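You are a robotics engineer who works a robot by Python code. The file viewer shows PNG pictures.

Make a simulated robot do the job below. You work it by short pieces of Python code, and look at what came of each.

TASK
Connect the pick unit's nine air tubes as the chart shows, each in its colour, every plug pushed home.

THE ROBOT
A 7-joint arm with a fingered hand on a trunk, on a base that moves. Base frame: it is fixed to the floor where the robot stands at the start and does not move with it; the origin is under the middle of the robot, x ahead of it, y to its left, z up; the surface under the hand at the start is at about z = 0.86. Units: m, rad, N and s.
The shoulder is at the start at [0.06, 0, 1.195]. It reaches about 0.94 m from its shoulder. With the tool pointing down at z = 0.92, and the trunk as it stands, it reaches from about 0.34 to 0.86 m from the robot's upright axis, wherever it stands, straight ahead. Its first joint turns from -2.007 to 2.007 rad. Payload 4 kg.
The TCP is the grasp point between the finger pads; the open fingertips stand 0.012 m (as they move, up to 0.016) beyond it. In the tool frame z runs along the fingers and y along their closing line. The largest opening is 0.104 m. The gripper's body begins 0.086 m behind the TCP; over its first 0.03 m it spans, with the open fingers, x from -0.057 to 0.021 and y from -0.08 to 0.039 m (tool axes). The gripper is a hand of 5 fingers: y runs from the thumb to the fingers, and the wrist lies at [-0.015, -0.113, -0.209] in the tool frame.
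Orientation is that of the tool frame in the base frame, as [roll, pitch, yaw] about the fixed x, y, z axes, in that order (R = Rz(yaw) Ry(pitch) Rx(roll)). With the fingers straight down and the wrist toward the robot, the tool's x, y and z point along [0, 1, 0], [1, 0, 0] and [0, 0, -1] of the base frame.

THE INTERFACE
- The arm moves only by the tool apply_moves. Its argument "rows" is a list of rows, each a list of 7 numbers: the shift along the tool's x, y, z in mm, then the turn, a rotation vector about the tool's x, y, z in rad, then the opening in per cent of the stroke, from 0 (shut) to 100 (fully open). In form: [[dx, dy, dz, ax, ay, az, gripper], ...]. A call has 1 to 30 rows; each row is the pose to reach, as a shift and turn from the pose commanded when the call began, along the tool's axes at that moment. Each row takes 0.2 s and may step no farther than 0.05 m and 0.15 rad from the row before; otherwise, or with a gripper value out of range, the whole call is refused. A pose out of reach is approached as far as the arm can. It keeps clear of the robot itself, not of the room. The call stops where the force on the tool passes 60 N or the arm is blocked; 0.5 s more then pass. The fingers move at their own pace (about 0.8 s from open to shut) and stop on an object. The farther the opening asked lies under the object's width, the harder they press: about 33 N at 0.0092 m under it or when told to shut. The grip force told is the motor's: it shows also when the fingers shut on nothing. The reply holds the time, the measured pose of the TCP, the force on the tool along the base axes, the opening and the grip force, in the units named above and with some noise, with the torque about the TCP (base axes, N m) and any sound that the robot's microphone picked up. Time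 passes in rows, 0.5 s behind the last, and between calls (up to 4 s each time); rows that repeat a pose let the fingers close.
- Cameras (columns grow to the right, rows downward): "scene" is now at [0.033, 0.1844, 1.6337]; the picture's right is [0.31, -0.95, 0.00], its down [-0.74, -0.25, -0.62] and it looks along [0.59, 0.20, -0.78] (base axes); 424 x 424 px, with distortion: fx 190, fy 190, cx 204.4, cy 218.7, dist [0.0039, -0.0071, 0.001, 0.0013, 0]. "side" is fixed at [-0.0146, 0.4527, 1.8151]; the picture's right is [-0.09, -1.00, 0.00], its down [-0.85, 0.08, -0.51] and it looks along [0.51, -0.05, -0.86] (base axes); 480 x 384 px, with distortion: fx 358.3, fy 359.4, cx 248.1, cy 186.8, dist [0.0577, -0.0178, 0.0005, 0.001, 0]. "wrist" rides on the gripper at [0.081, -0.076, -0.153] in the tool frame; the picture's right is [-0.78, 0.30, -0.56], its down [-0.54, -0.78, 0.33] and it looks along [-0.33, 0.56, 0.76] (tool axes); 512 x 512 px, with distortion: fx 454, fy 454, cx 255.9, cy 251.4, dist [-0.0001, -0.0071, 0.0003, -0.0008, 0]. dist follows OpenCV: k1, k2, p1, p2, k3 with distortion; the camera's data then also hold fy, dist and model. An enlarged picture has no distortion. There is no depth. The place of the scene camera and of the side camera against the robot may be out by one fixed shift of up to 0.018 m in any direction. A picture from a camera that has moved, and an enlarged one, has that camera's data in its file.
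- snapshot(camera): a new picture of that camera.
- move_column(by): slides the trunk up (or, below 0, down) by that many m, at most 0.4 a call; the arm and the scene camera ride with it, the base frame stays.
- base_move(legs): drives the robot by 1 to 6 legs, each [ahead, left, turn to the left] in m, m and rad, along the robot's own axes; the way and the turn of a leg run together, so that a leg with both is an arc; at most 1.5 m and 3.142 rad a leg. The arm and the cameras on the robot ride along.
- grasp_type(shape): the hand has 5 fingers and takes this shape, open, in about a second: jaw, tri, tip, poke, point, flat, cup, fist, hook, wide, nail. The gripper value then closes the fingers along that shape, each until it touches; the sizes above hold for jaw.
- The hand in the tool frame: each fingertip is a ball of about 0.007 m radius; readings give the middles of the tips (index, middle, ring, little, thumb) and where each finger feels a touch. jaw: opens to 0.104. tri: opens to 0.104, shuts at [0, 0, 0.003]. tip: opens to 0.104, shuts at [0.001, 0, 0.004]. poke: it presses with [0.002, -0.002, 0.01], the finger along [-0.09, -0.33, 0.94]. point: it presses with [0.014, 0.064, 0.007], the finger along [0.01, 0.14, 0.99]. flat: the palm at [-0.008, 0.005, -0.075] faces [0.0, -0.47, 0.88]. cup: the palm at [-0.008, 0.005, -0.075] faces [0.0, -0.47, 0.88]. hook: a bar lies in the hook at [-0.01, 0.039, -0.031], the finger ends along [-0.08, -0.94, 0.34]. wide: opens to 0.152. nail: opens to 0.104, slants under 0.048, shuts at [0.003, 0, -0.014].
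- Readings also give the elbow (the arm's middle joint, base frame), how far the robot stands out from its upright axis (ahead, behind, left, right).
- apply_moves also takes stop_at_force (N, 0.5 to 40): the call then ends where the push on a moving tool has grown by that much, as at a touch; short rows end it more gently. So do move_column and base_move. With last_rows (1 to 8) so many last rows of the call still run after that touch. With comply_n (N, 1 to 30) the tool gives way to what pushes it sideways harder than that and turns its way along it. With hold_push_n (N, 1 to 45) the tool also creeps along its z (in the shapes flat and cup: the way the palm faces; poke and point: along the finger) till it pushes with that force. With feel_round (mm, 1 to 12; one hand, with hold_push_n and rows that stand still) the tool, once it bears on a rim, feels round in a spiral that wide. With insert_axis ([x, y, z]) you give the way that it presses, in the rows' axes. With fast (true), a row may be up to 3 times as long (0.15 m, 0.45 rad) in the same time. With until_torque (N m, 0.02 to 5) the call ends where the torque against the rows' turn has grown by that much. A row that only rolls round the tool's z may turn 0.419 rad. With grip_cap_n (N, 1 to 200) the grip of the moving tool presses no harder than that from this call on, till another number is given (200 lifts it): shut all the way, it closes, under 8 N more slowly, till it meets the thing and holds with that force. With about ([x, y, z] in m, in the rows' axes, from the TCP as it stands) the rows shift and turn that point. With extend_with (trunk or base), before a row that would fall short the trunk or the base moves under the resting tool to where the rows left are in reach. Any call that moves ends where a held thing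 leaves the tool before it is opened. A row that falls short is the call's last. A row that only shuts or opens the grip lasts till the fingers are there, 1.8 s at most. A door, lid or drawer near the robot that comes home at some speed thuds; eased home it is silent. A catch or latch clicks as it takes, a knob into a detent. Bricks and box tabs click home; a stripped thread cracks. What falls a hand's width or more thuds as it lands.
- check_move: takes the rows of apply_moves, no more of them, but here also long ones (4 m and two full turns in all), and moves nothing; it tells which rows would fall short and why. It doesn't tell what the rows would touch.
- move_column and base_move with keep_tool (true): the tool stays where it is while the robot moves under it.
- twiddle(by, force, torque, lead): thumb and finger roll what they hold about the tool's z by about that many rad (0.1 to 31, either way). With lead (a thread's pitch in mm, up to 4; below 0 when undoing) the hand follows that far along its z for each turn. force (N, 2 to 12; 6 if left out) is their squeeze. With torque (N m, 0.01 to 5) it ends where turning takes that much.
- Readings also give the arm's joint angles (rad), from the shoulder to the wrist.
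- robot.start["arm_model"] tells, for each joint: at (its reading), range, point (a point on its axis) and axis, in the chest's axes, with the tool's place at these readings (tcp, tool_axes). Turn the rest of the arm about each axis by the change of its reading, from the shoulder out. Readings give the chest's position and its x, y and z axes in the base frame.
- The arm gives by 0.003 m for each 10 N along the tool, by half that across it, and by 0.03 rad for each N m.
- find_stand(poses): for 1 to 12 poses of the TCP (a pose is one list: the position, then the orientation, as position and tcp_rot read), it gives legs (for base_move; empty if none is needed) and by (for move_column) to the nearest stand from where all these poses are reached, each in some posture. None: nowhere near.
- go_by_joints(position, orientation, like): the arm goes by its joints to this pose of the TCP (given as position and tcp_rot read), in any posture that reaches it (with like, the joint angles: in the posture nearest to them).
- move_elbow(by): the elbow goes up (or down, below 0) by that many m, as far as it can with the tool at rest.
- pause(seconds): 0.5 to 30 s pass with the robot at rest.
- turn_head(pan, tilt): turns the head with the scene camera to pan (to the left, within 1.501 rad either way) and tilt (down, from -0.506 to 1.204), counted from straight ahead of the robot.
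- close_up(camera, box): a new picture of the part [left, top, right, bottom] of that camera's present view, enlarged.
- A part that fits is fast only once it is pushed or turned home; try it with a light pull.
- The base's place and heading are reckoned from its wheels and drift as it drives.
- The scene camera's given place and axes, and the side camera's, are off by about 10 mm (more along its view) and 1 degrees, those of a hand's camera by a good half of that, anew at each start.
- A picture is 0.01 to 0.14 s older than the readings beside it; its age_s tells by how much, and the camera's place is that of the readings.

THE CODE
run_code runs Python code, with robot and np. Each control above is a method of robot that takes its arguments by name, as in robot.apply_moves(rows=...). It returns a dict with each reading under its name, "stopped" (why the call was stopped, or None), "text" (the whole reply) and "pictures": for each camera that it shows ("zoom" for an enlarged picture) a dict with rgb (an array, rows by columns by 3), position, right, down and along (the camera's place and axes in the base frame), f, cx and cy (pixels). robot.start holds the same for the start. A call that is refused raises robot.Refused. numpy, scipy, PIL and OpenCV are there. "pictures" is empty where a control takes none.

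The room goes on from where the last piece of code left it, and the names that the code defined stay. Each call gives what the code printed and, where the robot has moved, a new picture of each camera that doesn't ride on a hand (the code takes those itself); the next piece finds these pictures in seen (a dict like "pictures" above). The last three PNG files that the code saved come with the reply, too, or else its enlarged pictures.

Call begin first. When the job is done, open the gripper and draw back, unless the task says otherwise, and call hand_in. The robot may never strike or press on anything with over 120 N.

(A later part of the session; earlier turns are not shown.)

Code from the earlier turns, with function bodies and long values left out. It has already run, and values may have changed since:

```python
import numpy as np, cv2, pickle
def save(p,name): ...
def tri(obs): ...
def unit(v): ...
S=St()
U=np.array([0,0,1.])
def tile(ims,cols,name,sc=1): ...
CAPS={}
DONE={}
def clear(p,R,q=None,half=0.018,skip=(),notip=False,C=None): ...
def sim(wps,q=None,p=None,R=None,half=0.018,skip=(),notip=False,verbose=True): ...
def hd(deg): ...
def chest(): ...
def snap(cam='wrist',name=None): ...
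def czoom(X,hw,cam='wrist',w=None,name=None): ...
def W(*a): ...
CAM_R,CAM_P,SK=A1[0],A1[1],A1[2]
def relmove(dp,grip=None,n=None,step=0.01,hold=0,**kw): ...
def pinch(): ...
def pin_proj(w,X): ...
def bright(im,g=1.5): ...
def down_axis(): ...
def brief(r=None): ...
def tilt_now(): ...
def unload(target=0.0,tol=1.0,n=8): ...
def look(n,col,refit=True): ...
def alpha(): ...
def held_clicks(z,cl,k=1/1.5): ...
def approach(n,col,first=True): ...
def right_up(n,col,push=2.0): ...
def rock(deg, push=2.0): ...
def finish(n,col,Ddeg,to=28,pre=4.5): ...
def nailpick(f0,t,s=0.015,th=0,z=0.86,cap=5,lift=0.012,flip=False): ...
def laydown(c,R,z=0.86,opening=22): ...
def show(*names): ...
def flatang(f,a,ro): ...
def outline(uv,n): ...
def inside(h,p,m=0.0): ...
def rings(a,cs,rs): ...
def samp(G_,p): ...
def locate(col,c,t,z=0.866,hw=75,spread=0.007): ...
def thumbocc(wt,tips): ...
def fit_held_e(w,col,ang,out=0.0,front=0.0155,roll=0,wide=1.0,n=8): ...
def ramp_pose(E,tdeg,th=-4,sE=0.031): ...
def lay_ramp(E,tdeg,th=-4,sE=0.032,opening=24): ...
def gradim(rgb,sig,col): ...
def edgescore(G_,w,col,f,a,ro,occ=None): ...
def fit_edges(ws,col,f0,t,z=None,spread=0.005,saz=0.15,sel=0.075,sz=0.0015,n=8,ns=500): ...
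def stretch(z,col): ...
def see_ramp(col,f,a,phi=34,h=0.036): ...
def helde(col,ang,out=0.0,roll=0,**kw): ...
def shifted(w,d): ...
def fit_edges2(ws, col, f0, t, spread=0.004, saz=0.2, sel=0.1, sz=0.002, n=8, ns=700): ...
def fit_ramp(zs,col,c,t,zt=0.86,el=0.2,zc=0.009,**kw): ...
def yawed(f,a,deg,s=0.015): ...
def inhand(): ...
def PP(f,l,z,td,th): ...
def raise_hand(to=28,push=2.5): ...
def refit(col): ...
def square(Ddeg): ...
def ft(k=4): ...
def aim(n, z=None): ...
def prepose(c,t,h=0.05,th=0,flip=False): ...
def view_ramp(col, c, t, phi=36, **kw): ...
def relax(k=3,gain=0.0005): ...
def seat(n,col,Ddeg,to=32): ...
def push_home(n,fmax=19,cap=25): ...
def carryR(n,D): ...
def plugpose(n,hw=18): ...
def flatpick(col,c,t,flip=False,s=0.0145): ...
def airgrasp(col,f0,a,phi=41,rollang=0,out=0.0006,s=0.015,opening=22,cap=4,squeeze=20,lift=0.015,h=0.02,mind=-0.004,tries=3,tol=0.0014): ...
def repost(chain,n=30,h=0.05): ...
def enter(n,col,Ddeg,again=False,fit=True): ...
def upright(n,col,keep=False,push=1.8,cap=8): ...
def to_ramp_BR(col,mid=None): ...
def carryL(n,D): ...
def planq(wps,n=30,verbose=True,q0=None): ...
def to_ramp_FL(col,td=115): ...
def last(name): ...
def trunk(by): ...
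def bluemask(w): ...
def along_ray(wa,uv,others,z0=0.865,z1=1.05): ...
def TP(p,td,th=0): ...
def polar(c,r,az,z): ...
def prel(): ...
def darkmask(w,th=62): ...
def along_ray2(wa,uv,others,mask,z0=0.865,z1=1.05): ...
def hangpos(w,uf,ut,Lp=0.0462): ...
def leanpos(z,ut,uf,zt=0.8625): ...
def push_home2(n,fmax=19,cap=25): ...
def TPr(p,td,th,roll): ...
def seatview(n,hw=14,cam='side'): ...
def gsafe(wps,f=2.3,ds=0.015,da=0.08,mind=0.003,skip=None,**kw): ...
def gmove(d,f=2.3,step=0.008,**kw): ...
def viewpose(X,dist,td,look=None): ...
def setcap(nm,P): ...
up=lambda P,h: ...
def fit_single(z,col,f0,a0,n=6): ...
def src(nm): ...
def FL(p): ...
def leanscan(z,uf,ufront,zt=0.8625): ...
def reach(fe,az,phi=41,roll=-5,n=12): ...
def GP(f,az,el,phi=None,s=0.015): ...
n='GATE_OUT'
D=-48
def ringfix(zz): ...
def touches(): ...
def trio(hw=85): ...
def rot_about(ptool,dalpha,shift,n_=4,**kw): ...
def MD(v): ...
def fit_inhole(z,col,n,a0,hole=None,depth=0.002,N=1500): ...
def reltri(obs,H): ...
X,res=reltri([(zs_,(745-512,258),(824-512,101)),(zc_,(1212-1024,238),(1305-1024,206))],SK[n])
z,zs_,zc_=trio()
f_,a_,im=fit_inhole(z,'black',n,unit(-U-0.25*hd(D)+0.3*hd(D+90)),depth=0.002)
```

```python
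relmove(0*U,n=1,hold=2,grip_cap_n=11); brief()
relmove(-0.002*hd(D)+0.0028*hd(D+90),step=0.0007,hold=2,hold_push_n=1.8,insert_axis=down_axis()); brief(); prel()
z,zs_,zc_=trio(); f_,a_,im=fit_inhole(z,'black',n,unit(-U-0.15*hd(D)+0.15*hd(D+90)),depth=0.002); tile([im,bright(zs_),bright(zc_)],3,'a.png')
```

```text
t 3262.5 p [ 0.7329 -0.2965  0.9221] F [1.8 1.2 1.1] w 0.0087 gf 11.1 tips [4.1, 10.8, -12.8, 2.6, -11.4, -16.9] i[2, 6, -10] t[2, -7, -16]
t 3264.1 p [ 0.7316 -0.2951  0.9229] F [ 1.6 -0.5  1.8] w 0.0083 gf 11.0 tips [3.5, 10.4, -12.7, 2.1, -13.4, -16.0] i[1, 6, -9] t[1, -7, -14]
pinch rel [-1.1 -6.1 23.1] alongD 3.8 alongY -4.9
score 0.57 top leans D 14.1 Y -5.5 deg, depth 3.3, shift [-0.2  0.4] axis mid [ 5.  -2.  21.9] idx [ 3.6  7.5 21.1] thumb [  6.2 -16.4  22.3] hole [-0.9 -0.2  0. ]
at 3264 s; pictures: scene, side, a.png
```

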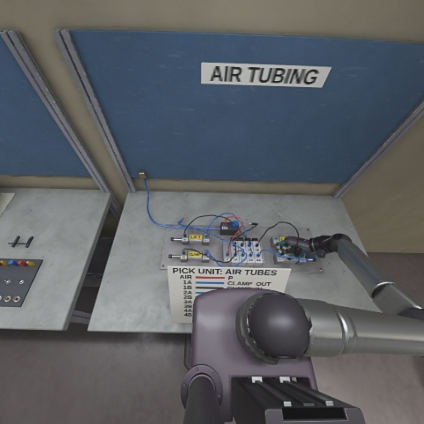

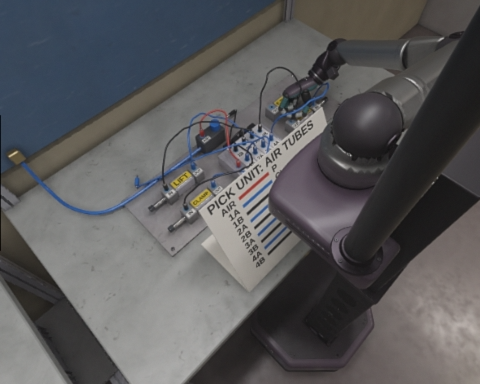

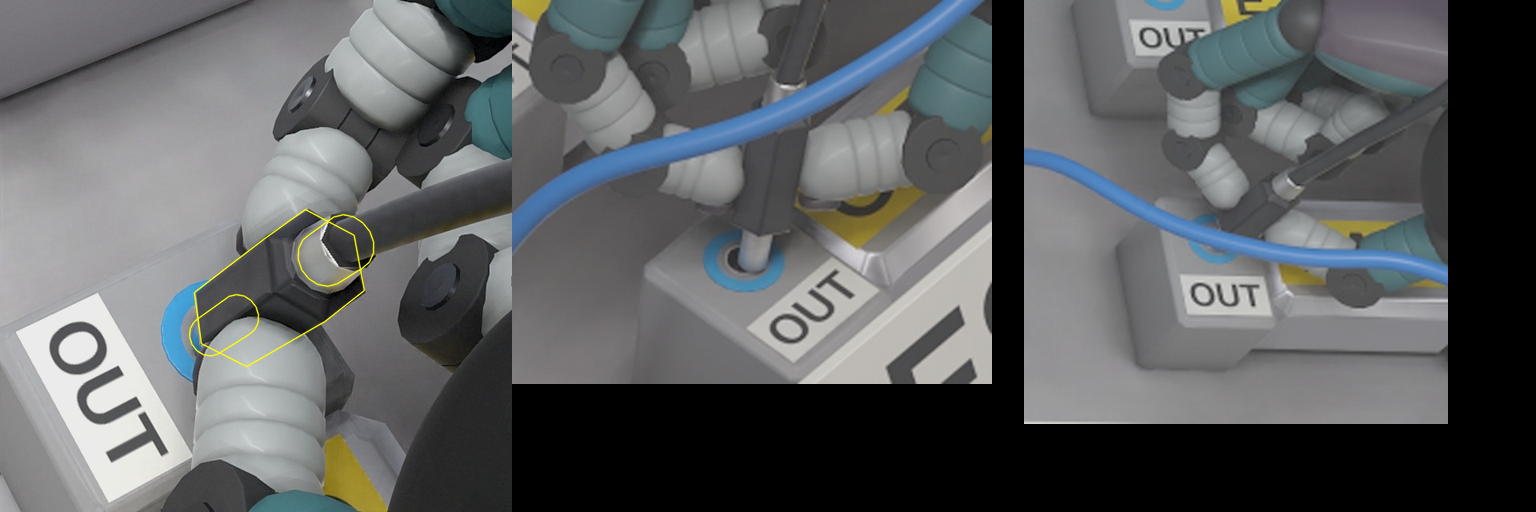

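```python
im=helde('black',75,out=-0.0005,wide=1.2,front=0.012); print(inhand()[:2],tilt_now()); d,im2=look(n,'black',False); print(MD(d))
za=czoom(SK[n]+0.008*U,7,'side'); zb=czoom(SK[n]+0.008*U,7,'scene'); tile([im,bright(za),bright(zb)],3,'a.png')
```

```text
held: angle 75.2 yaw 2.4 out 0.4 y 1.3 front 10.8 roll 6 score 0.63 tip [-2.4  0.2  7.8]
(0.00039734149594896565, 0.01081691555103466) [-5.2468 13.2745]
  hole off [-0.9  0.5] score 0.39 tip->hole [1.7 0.3 0.2] tilt [-5.2 13.3]
[1.  1.5 0.2]
at 3264 s; pictures: a.png
```

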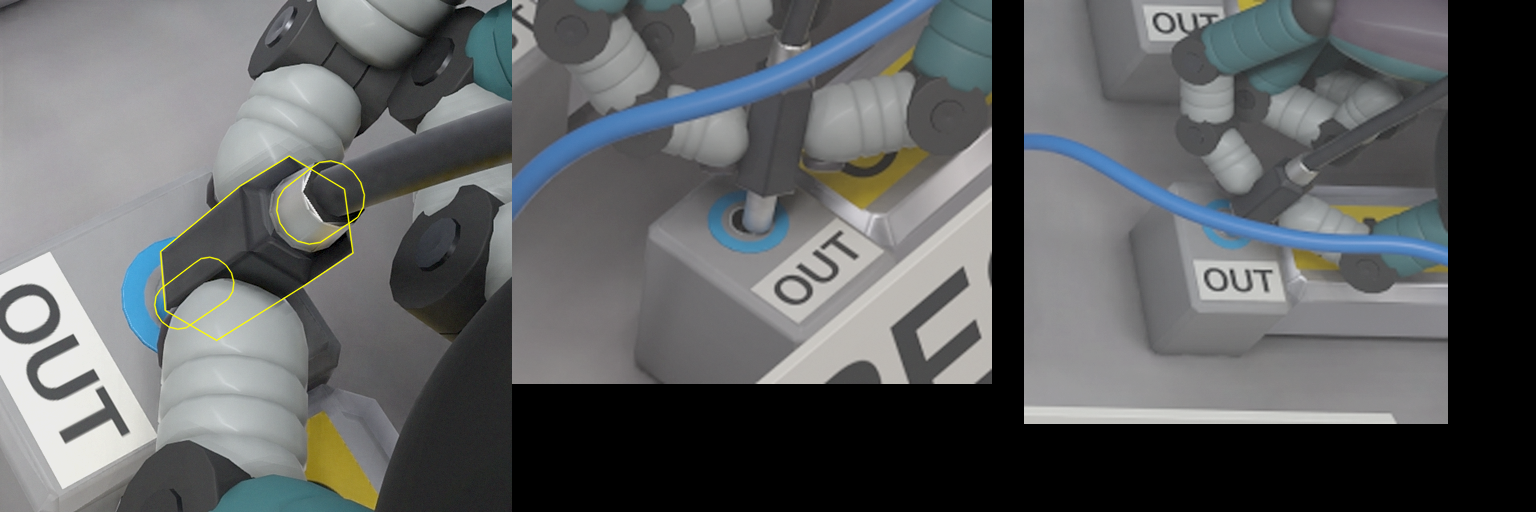

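```python
relmove(0.002*U,n=1,hold=1,grip_cap_n=15)
tp_=S.hf+0.012*S.ha
rot_about(tp_,8,0.001*hd(D)+0.0018*hd(D+90),stop_at_force=3); square(D); print(alpha(),touches())
im=refit('black') if False else helde('black',75,out=0.0,wide=1.0,front=0.011); print(inhand()[:2],tilt_now()); d,im2=look(n,'black',False); print(MD(d))
za=czoom(SK[n]+0.008*U,7,'side'); zb=czoom(SK[n]+0.008*U,7,'scene'); tile([im2,bright(za),bright(zb)],3,'a.png')
print([(round(d,4),a,b) for d,a,b in clear(S.p,S.R,S.q,0.012,('plugGATE_OUT','GATE_OUT'),False)[:5]])
```

```text
20.110818609091893 ['mean force: [-0.05, 0.11, 1.48]', 'gripper_width: 0.0071', 'touch: [[0.0004, 0.0054, -0.0096], -, -, -, [0.0017, -0.0069, -0.0118]]']
held: angle 78.0 yaw 1.4 out 0.4 y 0.6 front 10.9 roll 4 score 0.67 tip [-1.3 -0.8  8.1]
(0.00040580679671767196, 0.010869069830280473) [-5.9155  5.6596]
  hole off [ 1.1 -0. ] score 0.39 tip->hole [ 1.5 -1.1 -0.7] tilt [-5.9  5.7]
[ 1.8  0.4 -0.7]
[(-0.0191, 'b4A', 'flange'), (0.0155, 'GATE', 'tip'), (0.0277, 'EJECT_OUT', 'knuckle'), (0.0289, 'EJECT', 'knuckle'), (0.0396, 'carriage', 'upper')]
at 3268 s; pictures: scene, side, a.png
```

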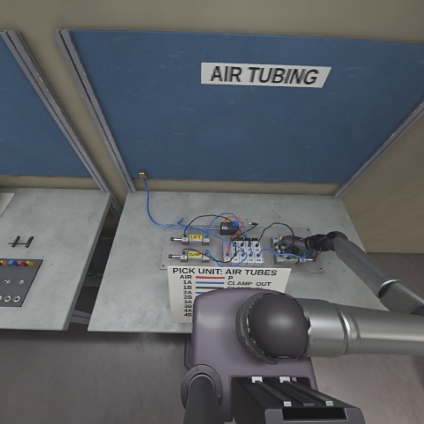

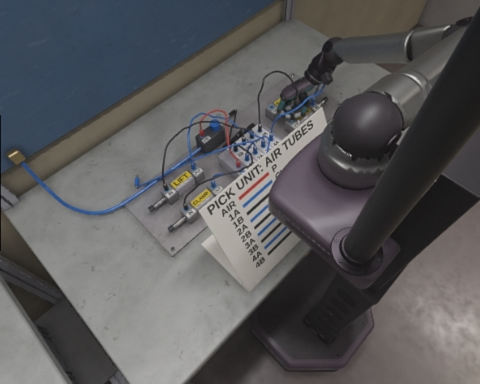

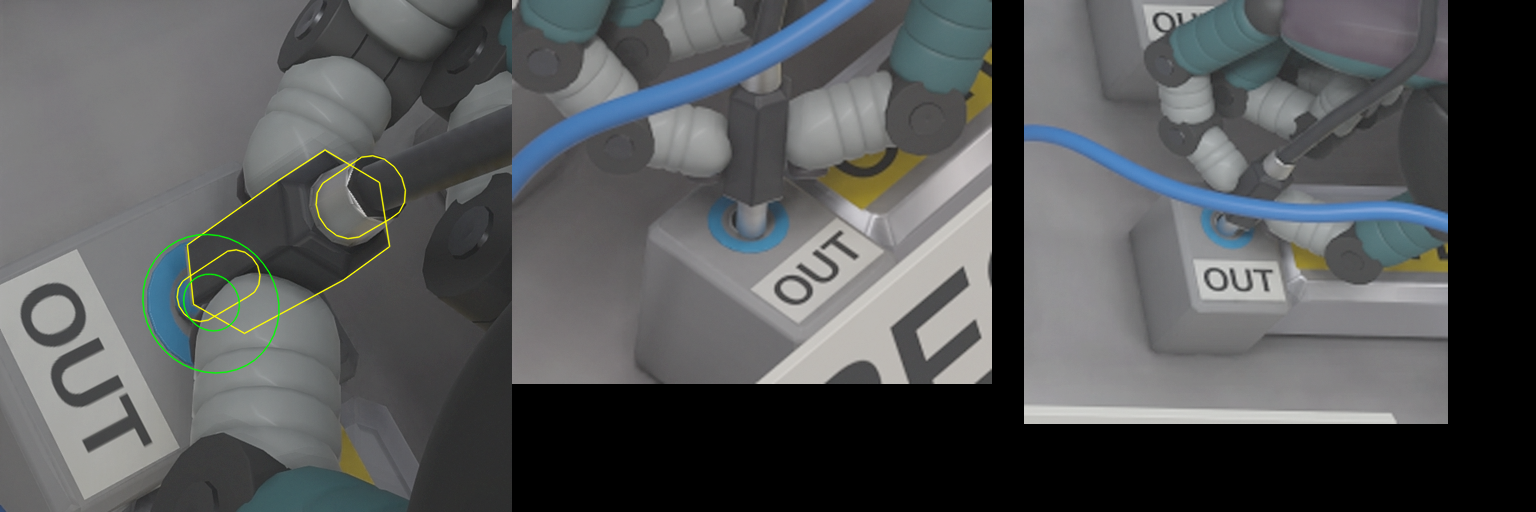

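```python
relmove(0.0012*U,n=1); relmove(0.0024*hd(D)+0.0007*hd(D+90),n=2,hold=1); 
za=czoom(SK[n]+0.008*U,7,'side')
relmove(-0.006*U,step=0.0007,stop_at_force=2.0); brief(); prel()
im=helde('black',77,out=0.0,wide=1.0,front=0.011); d,im2=look(n,'black',False); print(MD(d))
zb=czoom(SK[n]+0.008*U,7,'side'); tile([im2,bright(za),bright(zb)],3,'a.png')
```

```text
STOPPED stopped in row 9: touch
t 3271.6 p [ 0.7359 -0.2954  0.9228] F [0.4 1.  0.4] w 0.0071 gf 15.4 tips [4.5, 10.0, -12.7, 1.7, -13.4, -14.8] i[2, 5, -9] t[1, -7, -13]
pinch rel [ 2.3 -4.  23.1] alongD 4.5 alongY -1.0
held: angle 78.4 yaw 1.8 out 0.5 y 0.6 front 10.9 roll 4 score 0.68 tip [-1.1 -0.7  8.2]
  hole off [-0.   0.1] score 0.53 tip->hole [-0.4  0.4  0.8] tilt [-5.9  6.2]
[-0.6 -0.   0.8]
at 3272 s; pictures: scene, side, a.png
```

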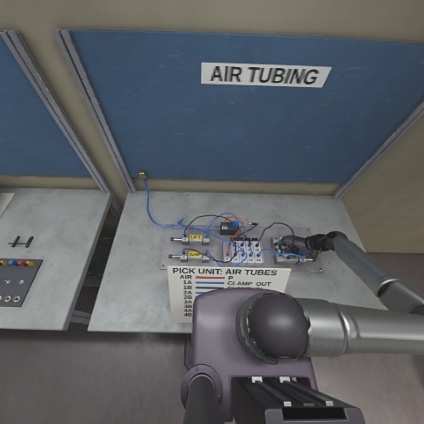

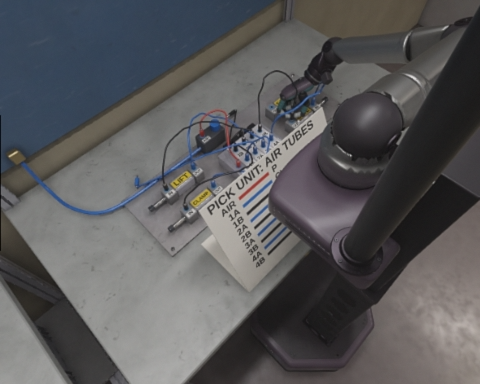

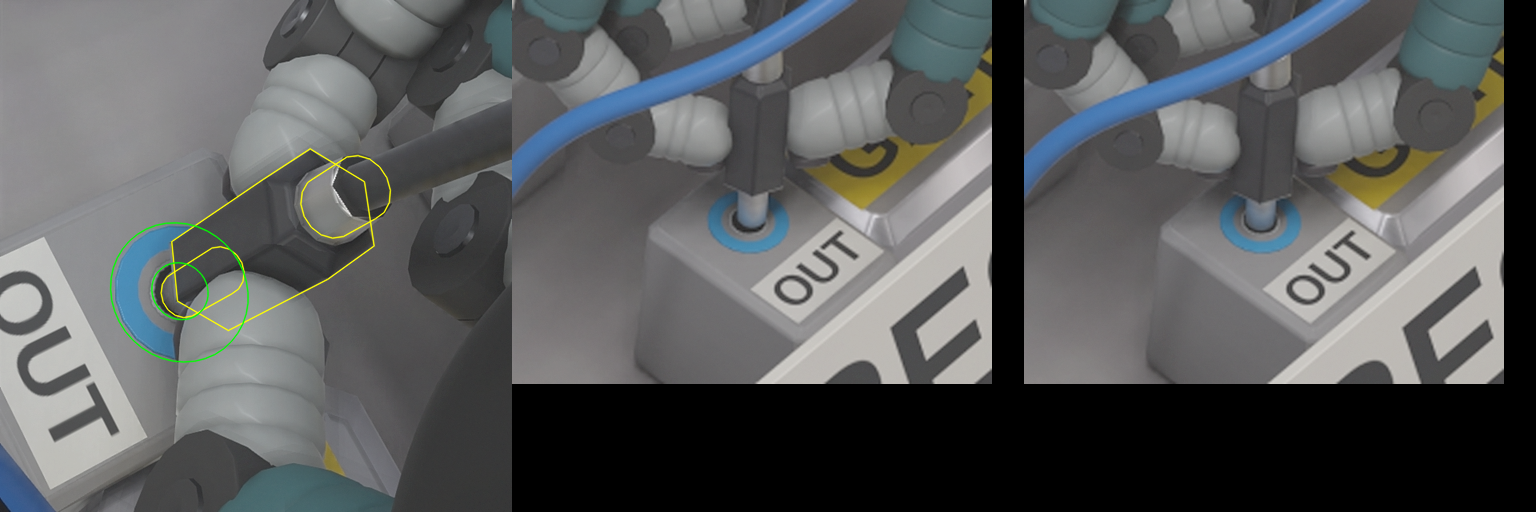

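```python
relmove(-0.002*hd(D)+0.0005*hd(D+90),step=0.0005,hold=2,hold_push_n=2.2,insert_axis=down_axis()); brief(); prel()
relmove(-0.0015*hd(D),step=0.0005,hold=3,hold_push_n=2.2,insert_axis=down_axis()); brief(); prel()
im=helde('black',74,out=0.0,wide=1.0,front=0.011); d,im2=look(n,'black',False); print(MD(d))
zb=czoom(SK[n]+0.008*U,7,'side'); tile([im2,bright(zb)],2,'a.png')
```

```text
t 3273.2 p [ 0.7348 -0.2939  0.9202] F [ 0.1 -2.7  2.6] w 0.007 gf 15.1 tips [4.5, 10.0, -12.7, 3.1, -12.9, -14.6] i[2, 5, -10] t[1, -8, -11]
pinch rel [ 1.  -1.7 20.7] alongD 1.9 alongY -0.4
t 3274.8 p [ 0.733  -0.2909  0.9219] F [ 0.9 -2.7  2.2] w 0.0068 gf 14.6 tips [3.8, 9.5, -13.6, 3.1, -12.9, -14.6] i[2, 6, -10] t[1, -8, -12]
pinch rel [-0.7  0.7 22.7] alongD -1.0 alongY -0.0
held: angle 71.2 yaw -2.8 out 1.8 y 0.5 front 13.0 roll -4 score 0.48 tip [-3.4 -2.8  9.9]
  hole off [ 0.1 -0.1] score 0.22 tip->hole [ 1.5 -0.3  4. ] tilt [-4.6 -2.3]
[1.3 1.  4. ]
at 3275 s; pictures: scene, side, a.png
```

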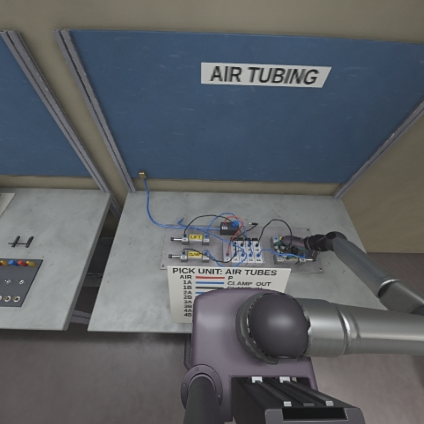

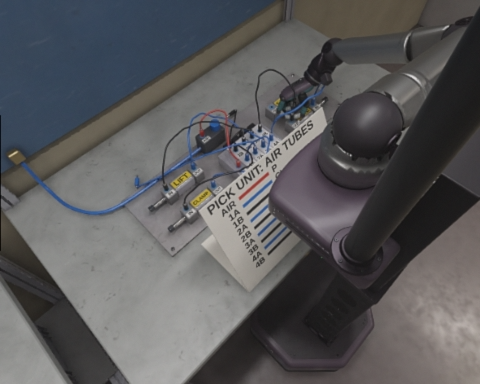

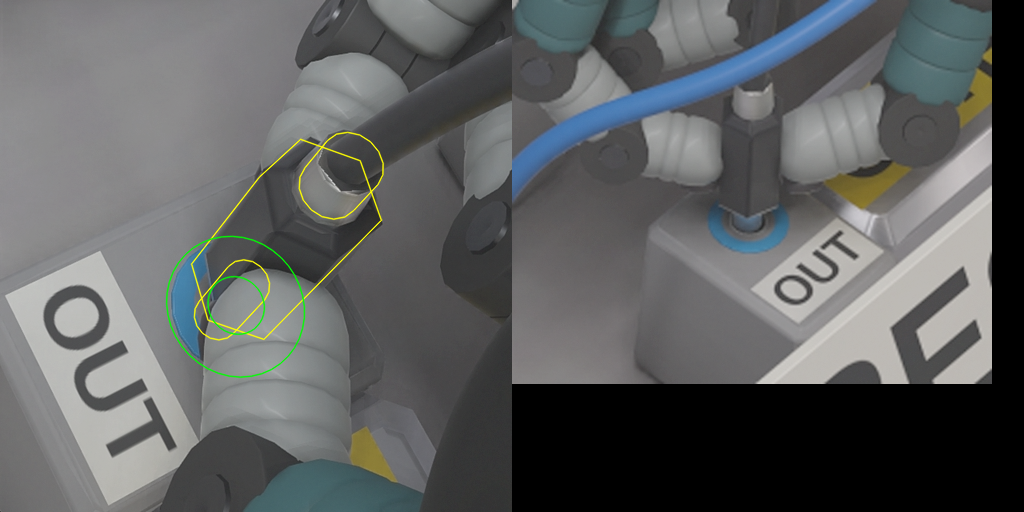

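```python
relax(2); brief(); prel()
relmove(-0.004*U,step=0.0007,stop_at_force=3.0); brief(); prel()
z,zs_,zc_=trio(); f_,a_,im=fit_inhole(z,'black',n,-U,depth=0.004); pp=plugpose(n); tile([im,bright(zs_),bright(zc_)],3,'a.png')
```

```text
t 3277.2 p [ 0.735  -0.2913  0.9218] F [ 0.1 -0.   1.2] w 0.0068 gf 15.1 tips [3.8, 9.5, -13.6, 3.1, -12.9, -14.6] i[1, 5, -10] t[1, -8, -11]
pinch rel [ 1.2  0.3 22.6] alongD 0.6 alongY 1.2
STOPPED stopped in row 3: touch
t 3278.3 p [ 0.7348 -0.2914  0.9212] F [ 0.1  0.1 -0.4] w 0.0068 gf 15.1 tips [3.8, 9.5, -13.6, 3.1, -12.9, -14.6] i[1, 5, -9] t[2, -8, -11]
pinch rel [ 1.   0.3 22. ] alongD 0.5 alongY 0.9
score 0.53 top leans D 2.2 Y 1.0 deg, depth 3.6, shift [0.6 0.3] axis mid [ 1.1  1.  22.3] idx [ 1.2 11.3 20.1] thumb [  2.  -11.1  21.7] hole [0.1 0.7 0. ]
at 3278 s; pictures: scene, side, a.png
```

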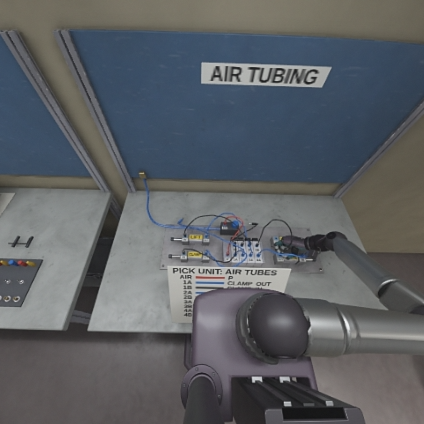

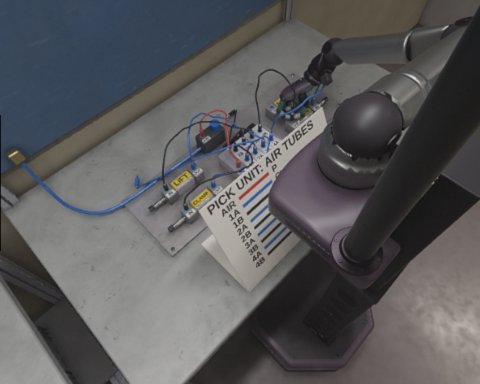

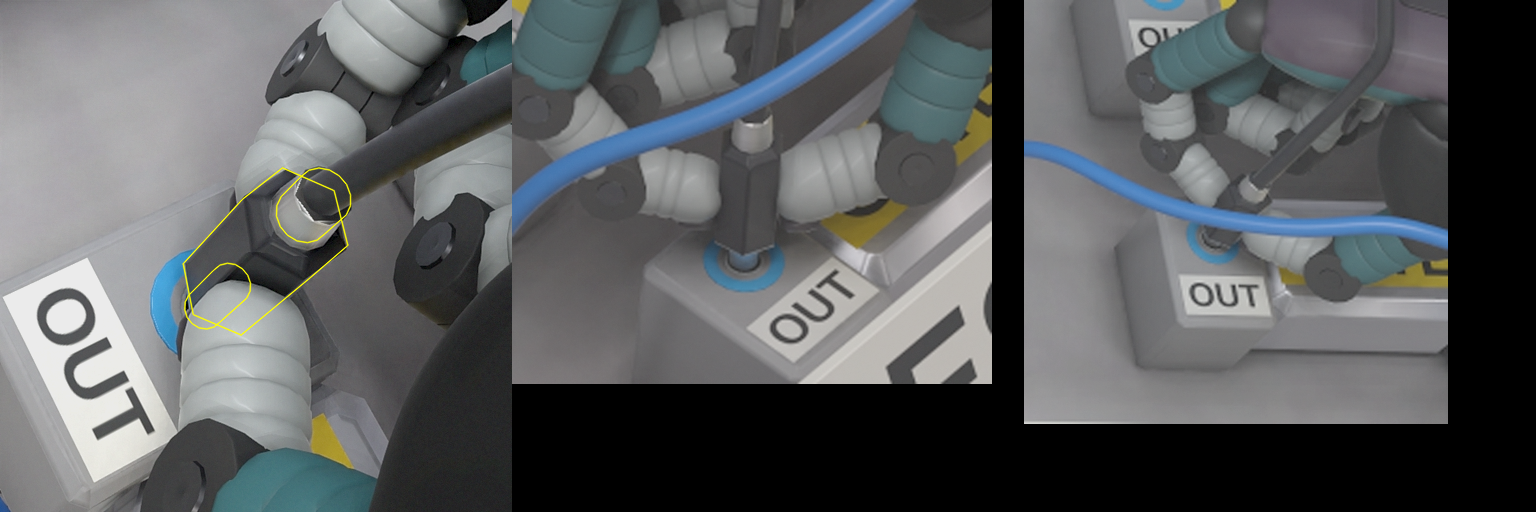

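```python
r=push_home2(n,fmax=18); print(r if not isinstance(r,np.ndarray) else ''); prel(); brief()
za=czoom(SK[n]+0.008*U,7,'side'); z=czoom(SK[n]+0.015*U,75); tile([stretch(z,'black'),bright(za)],2,'a.png')
```

```text
>> heard: snap
push [(20.3, 3.6, -0.0), (20.3, 3.3, -0.4), (17.7, 5.5, -0.4), (18.0, 7.0, 1.5), (17.7, 9.2, -0.1), (16.8, 13.0, -1.0), (16.6, 13.6, -0.1), (14.7, 16.2, -0.2), (11.7, 12.0, -0.7), (8.3, 12.3, -0.5)] snap
True
pinch rel [ 0.7 -0.4  8.3] alongD 0.8 alongY 0.3
t 3288.3 p [ 0.7347 -0.2923  0.9072] F [-2.1 -1.  12.3] w 0.0078 gf 25.2 tips [3.8, 9.5, -13.6, 3.9, -12.9, -15.0] i[0, 4, -9] t[0, -8, -9]
at 3288 s; pictures: scene, side, a.png
```

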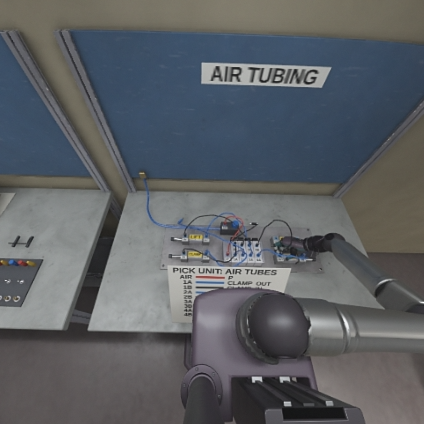

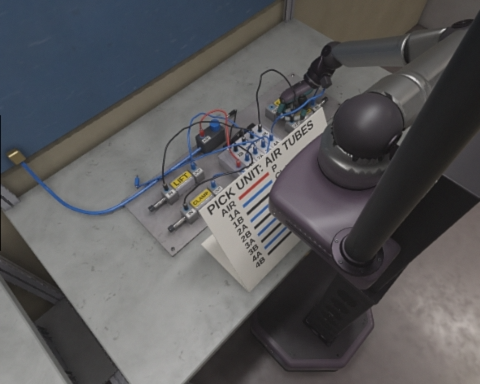

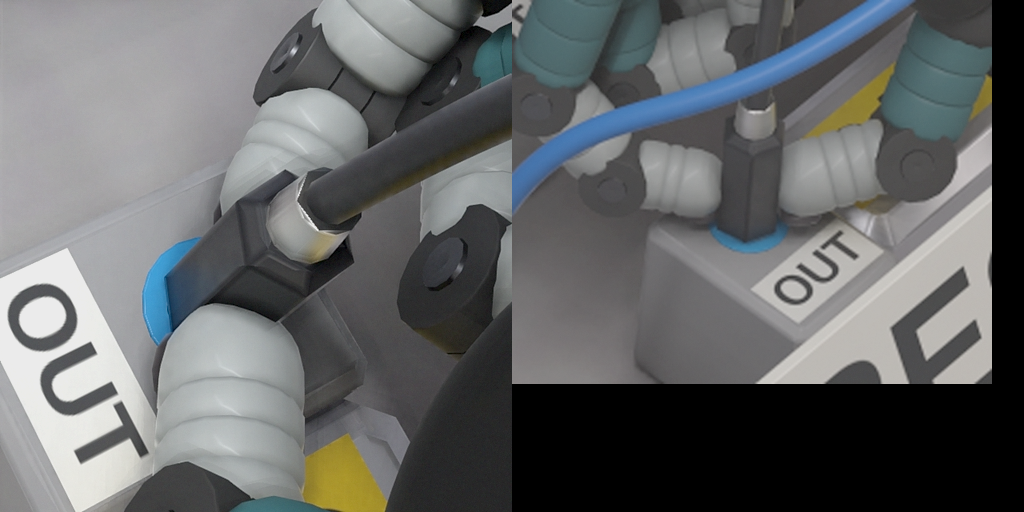

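```python
unload(); p0=pinch(); unload(-3.0,tol=0.8); print('pull %.1f N, rose %.1f mm'%(S.f[2],(pinch()-p0)[2]*1000)); unload(); DONE[n]='black'
w=snap('wrist'); zs2=czoom(SK[n]+0.1*U+W(0.02,0.02,0),55,'side'); zc2=czoom(SK[n]+0.1*U+W(0.02,0.0,0),38,'scene'); tile([bright(w),bright(zs2),bright(zc2)],3,'a.png')
```

```text
pull -2.6 N, rose -0.7 mm
at 3291 s; pictures: scene, side, a.png
```

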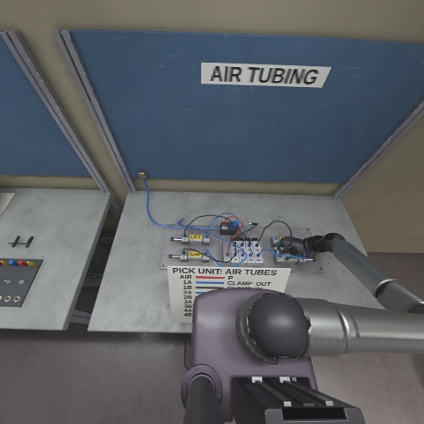

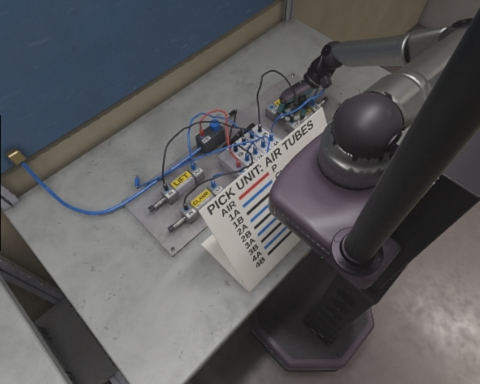

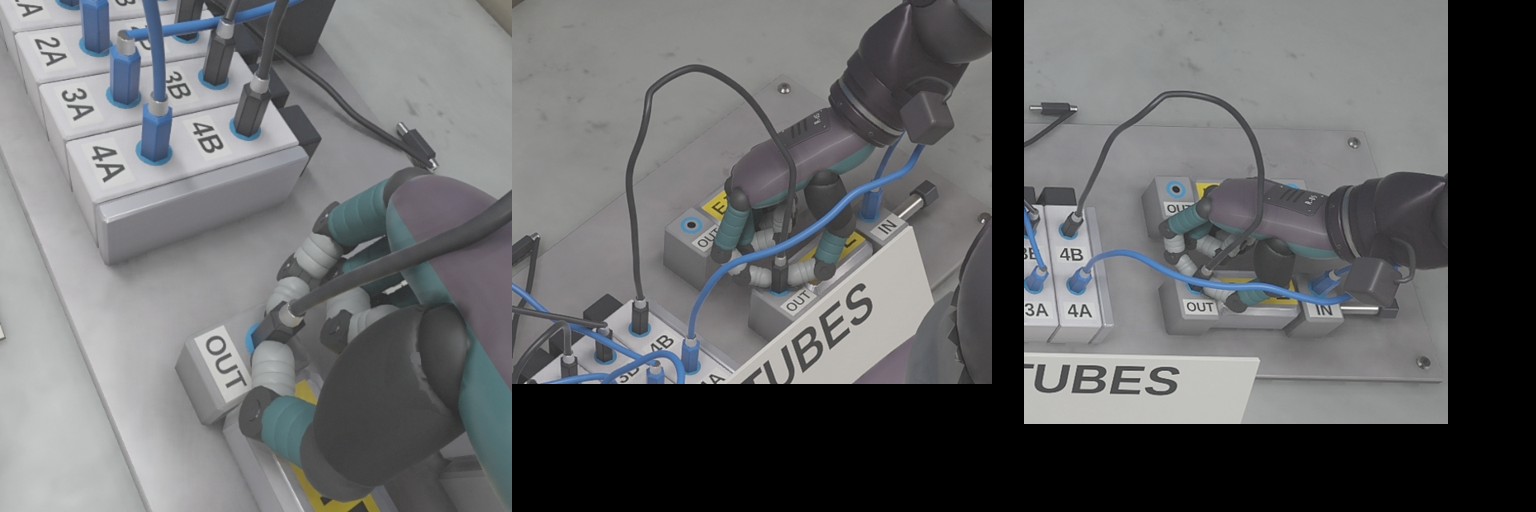

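```python
relmove(0*U,grip=19,n=1,hold=1)
gmove(0.016*hd(D)+0.012*U,step=0.004,f=2.5); brief()
gmove(0.03*hd(D)+0.02*U,step=0.006,f=2.3); brief()
w=snap('wrist'); zs2=czoom(SK[n]+0.1*U+W(0.04,0.0,0),55,'side'); zc2=czoom(SK[n]+0.1*U+W(0.04,0.0,0),38,'scene'); tile([bright(w),bright(zs2),bright(zc2)],3,'a.png')
```

```text
t 3294.3 p [ 0.746  -0.3052  0.9221] F [ 1.1 -0.1 -0.3] w 0.0203 gf 0.1 tips [2.7, 17.5, -14.3, 0.8, -17.8, -15.7] 
t 3296.2 p [ 0.7667 -0.3255  0.9408] F [ 0.3 -0.5 -0.3] w 0.0203 gf 0.0 tips [2.7, 17.5, -14.3, 0.8, -17.8, -15.7]
at 3296 s; pictures: scene, side, a.png
```

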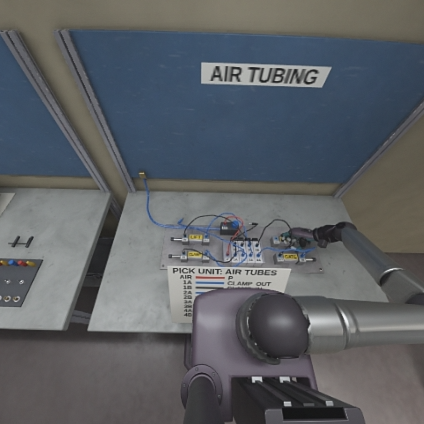

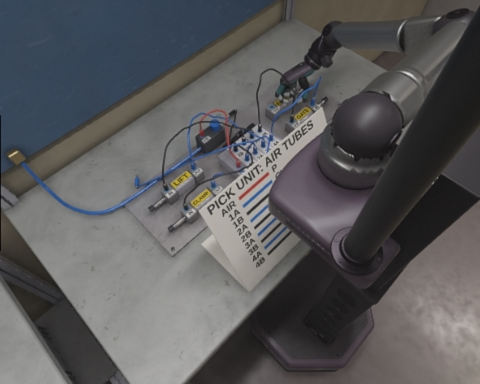

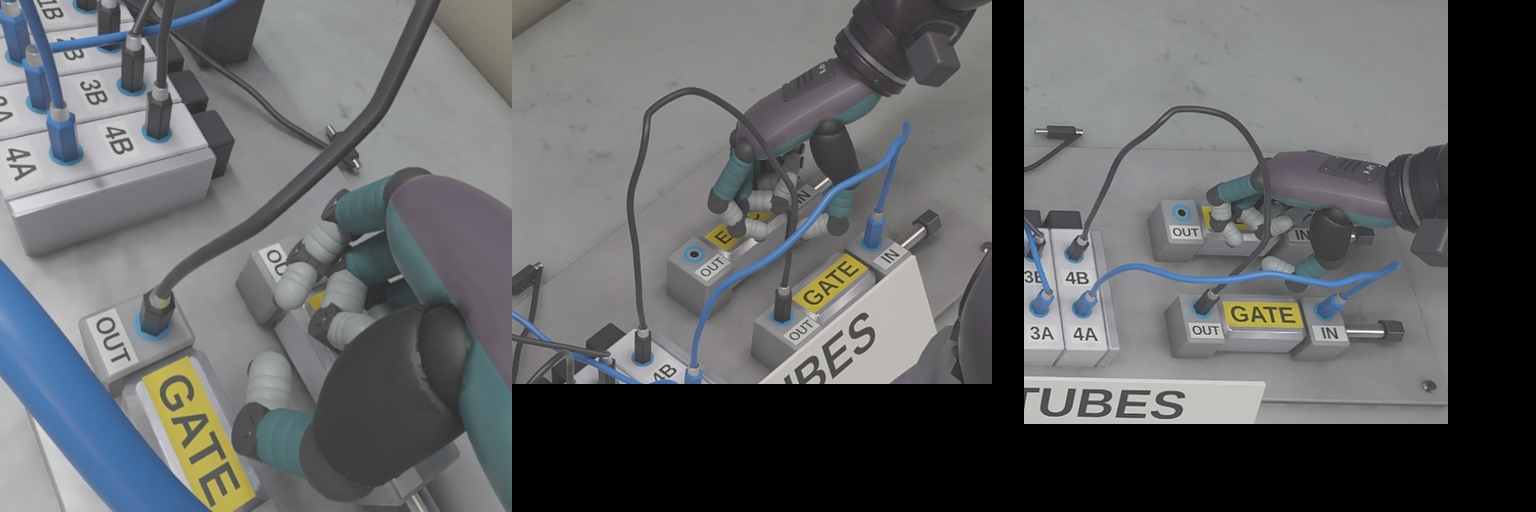

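```python
gmove(W(0.05,-0.02,0.03),step=0.01,f=2.3); wa=snap('wrist'); gmove(W(0.06,0.0,0.04),step=0.012,f=2.3); wb=snap('wrist'); brief()
zs2=czoom(SK[n]+0.1*U+W(0.04,0.0,0),55,'side'); zc2=czoom(SK[n]+0.1*U+W(0.04,0.0,0),38,'scene'); tile([bright(wb),bright(zs2),bright(zc2)],3,'a.png')
```

```text
t 3302.9 p [ 0.8766 -0.3454  1.0113] F [-0.1 -0.6 -0.8] w 0.0203 gf 0.2 tips [2.7, 17.5, -14.3, 0.8, -17.8, -15.7]
at 3303 s; pictures: scene, side, a.png
```

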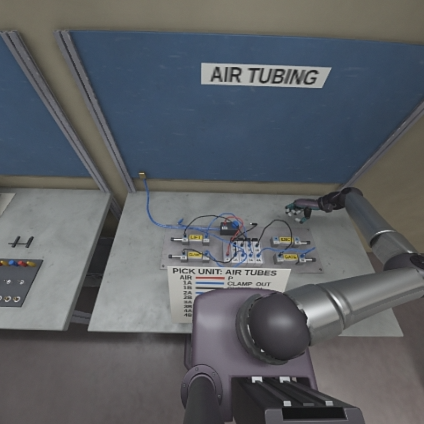

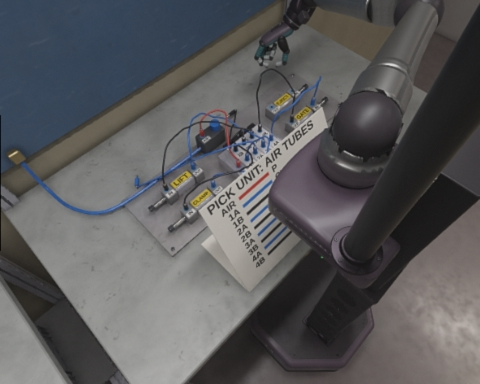

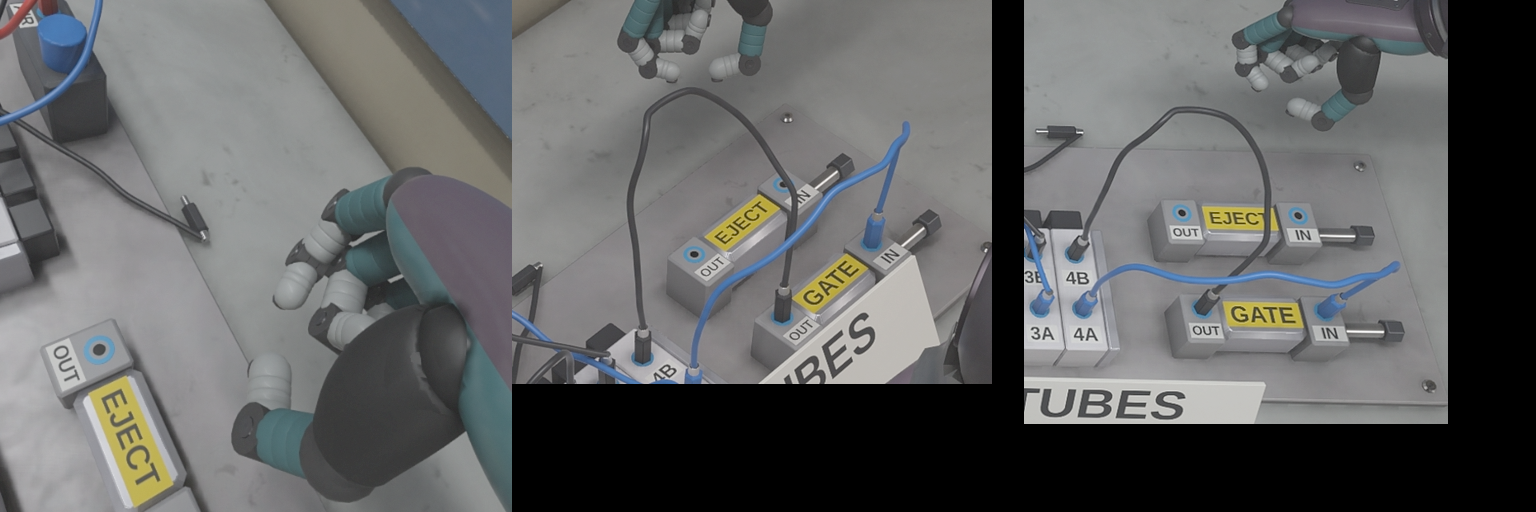

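```python
dm=lambda w: darkmask(w,58)
for uv in [(126,280),(119,205),(134,120),(178,90),(235,120),(270,170),(283,205),(277,265)]:
    print(uv,along_ray2(zs2,uv,[zc2],darkmask,0.93,1.22))
tile([seatview('4B'),seatview('GATE_OUT'),seatview('4A'),seatview('GATE_IN')],4,'a.png')
```

```text
(126, 280) [([0.786, -0.1902, 0.9947], 0.0175), ([0.7324, -0.132, 1.0812], 0.0915), ([0.7005, -0.0973, 1.1327], 0.0025)]
(119, 205) [([0.797, -0.1936, 1.0559], 0.0205)]
(134, 120) [([0.8335, -0.2461, 1.0715], 0.017), ([0.8199, -0.2311, 1.0897], 0.0015), ([0.8144, -0.2252, 1.097], 0.0), ([0.8044, -0.2142, 1.1104], 0.012)]
(178, 90) [([0.8012, -0.2521, 1.1127], 0.0205)]
(235, 120) [([0.7848, -0.2937, 1.071], 0.016)]
(270, 170) [([0.7751, -0.3274, 1.0092], 0.0075), ([0.7598, -0.3062, 1.034], 0.015), ([0.7354, -0.2724, 1.0735], 0.002)]
(283, 205) [([0.7824, -0.3597, 0.9467], 0.0185), ([0.7483, -0.311, 1.0053], 0.029), ([0.71, -0.2562, 1.0712], 0.0065), ([0.7056, -0.2499, 1.0787], 0.0025)]
(277, 265) [([0.7073, -0.2551, 1.0182], 0.0005)]
at 3303 s; pictures: a.png
```

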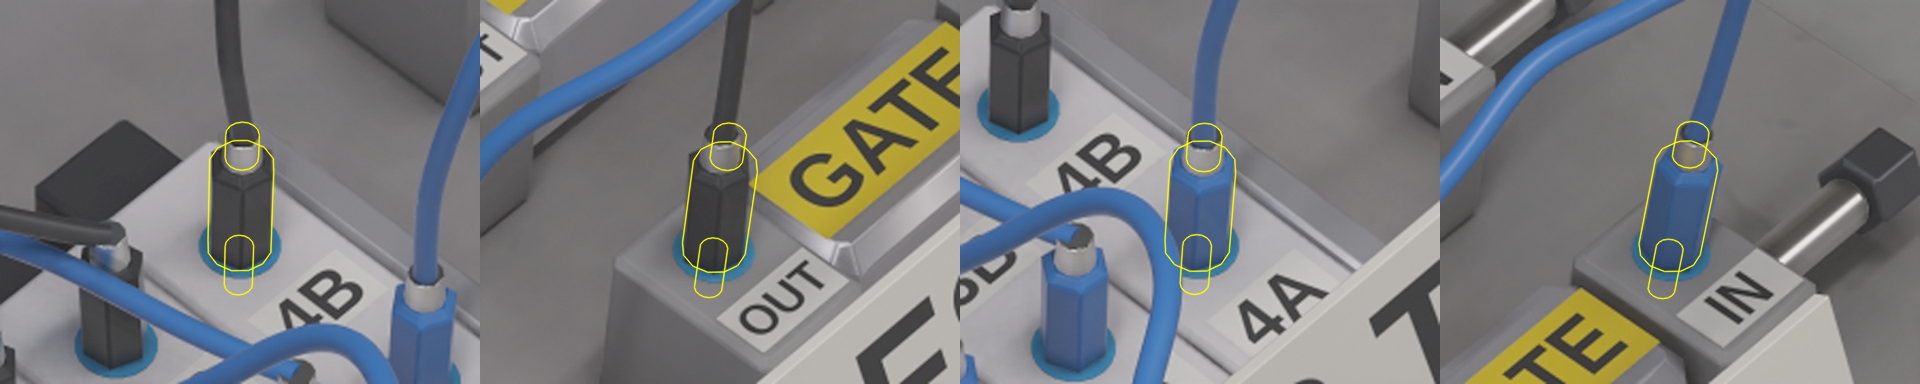

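```python
setcap('k4B',[(0.782,-0.192,0.95),(0.786,-0.19,0.995),(0.797,-0.194,1.056),(0.804,-0.214,1.11),(0.80,-0.252,1.113),(0.785,-0.294,1.071),(0.76,-0.306,1.034),(0.748,-0.311,1.005),(0.734,-0.294,0.95)])
for k in ('red','blue2','k3B','hose','b2A','k2B'): print(k,[np.round(s[0],3).tolist() for s in CAPS[k]]+[np.round(CAPS[k][-1][1],3).tolist()])
zs2=czoom(W(0.84,0.0,0.95),75,'side'); zc2=czoom(W(0.84,0.0,0.95),52,'scene'); tile([bright(zs2),bright(zc2)],2,'a.png',sc=1)
print(S.q, chest()[0]); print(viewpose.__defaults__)
for td_ in (-90,-45,0,45,90):
    p_,R_=viewpose(W(0.83,-0.06,0.95),0.36,td_); print(td_,np.round(p_,3),sim([(S.p+0.12*U,S.R),(p_,R_)],verbose=False))
```

```text
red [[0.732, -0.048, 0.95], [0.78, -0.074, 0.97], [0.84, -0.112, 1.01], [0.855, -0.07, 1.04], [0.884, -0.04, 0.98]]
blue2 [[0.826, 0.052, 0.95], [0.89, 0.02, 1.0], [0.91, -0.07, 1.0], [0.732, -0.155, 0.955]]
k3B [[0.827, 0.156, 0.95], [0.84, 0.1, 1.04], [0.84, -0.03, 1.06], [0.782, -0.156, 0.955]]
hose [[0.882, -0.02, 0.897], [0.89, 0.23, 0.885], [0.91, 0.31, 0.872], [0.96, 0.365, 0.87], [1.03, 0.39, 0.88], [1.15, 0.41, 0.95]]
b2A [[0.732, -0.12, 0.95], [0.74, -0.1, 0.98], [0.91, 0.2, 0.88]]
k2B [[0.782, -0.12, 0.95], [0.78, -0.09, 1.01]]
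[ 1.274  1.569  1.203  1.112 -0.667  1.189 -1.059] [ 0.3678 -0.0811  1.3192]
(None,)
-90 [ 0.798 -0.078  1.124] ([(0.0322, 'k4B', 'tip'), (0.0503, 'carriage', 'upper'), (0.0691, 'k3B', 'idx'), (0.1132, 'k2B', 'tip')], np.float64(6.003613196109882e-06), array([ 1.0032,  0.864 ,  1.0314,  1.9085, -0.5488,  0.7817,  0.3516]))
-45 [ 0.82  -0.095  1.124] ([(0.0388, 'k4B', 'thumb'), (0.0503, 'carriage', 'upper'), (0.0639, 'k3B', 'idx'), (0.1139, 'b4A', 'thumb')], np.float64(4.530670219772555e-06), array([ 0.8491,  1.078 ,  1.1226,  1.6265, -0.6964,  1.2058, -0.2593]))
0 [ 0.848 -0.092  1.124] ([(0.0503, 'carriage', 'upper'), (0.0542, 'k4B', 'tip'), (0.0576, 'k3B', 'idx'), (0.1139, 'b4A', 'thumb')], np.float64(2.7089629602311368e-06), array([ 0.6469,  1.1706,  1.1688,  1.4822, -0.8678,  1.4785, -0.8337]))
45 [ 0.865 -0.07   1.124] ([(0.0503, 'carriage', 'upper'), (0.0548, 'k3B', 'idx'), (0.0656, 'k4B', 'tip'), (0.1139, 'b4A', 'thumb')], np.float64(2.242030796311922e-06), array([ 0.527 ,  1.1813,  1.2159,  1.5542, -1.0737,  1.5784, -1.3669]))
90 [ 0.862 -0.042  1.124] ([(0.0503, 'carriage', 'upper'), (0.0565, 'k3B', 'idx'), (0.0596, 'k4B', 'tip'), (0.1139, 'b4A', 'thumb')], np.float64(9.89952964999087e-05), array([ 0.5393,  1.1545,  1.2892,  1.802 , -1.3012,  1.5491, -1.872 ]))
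at 3303 s; pictures: a.png
```

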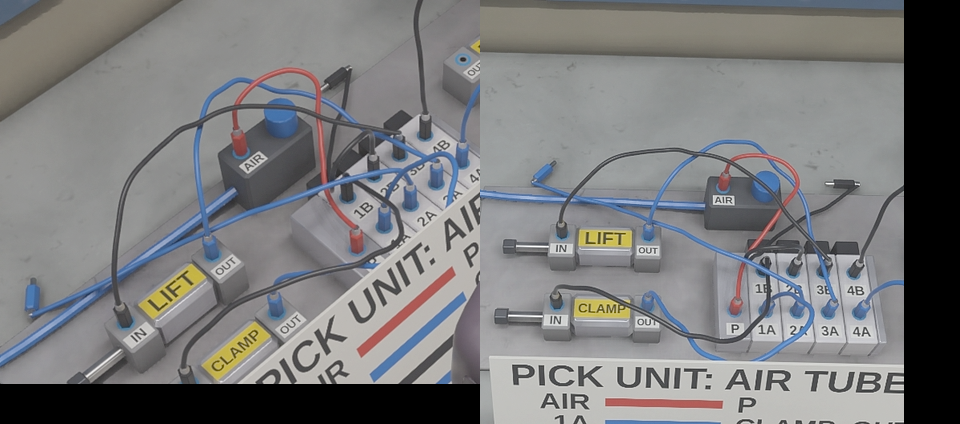

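```python
gmove(W(0.02,0,0.13),step=0.02,f=2.5)
p_,R_=viewpose(W(0.80,-0.05,0.96),0.38,0); gsafe([(W(0.92,-0.2,1.17),S.R),(p_,R_)],ds=0.025,f=2.5)
v1=snap('wrist'); z1=czoom(W(0.77,-0.08,0.98),130); save(bright(v1),'a.png'); save(bright(z1),'b.png')
```

```text
at 3322 s; pictures: scene, side, a.png, b.png
```

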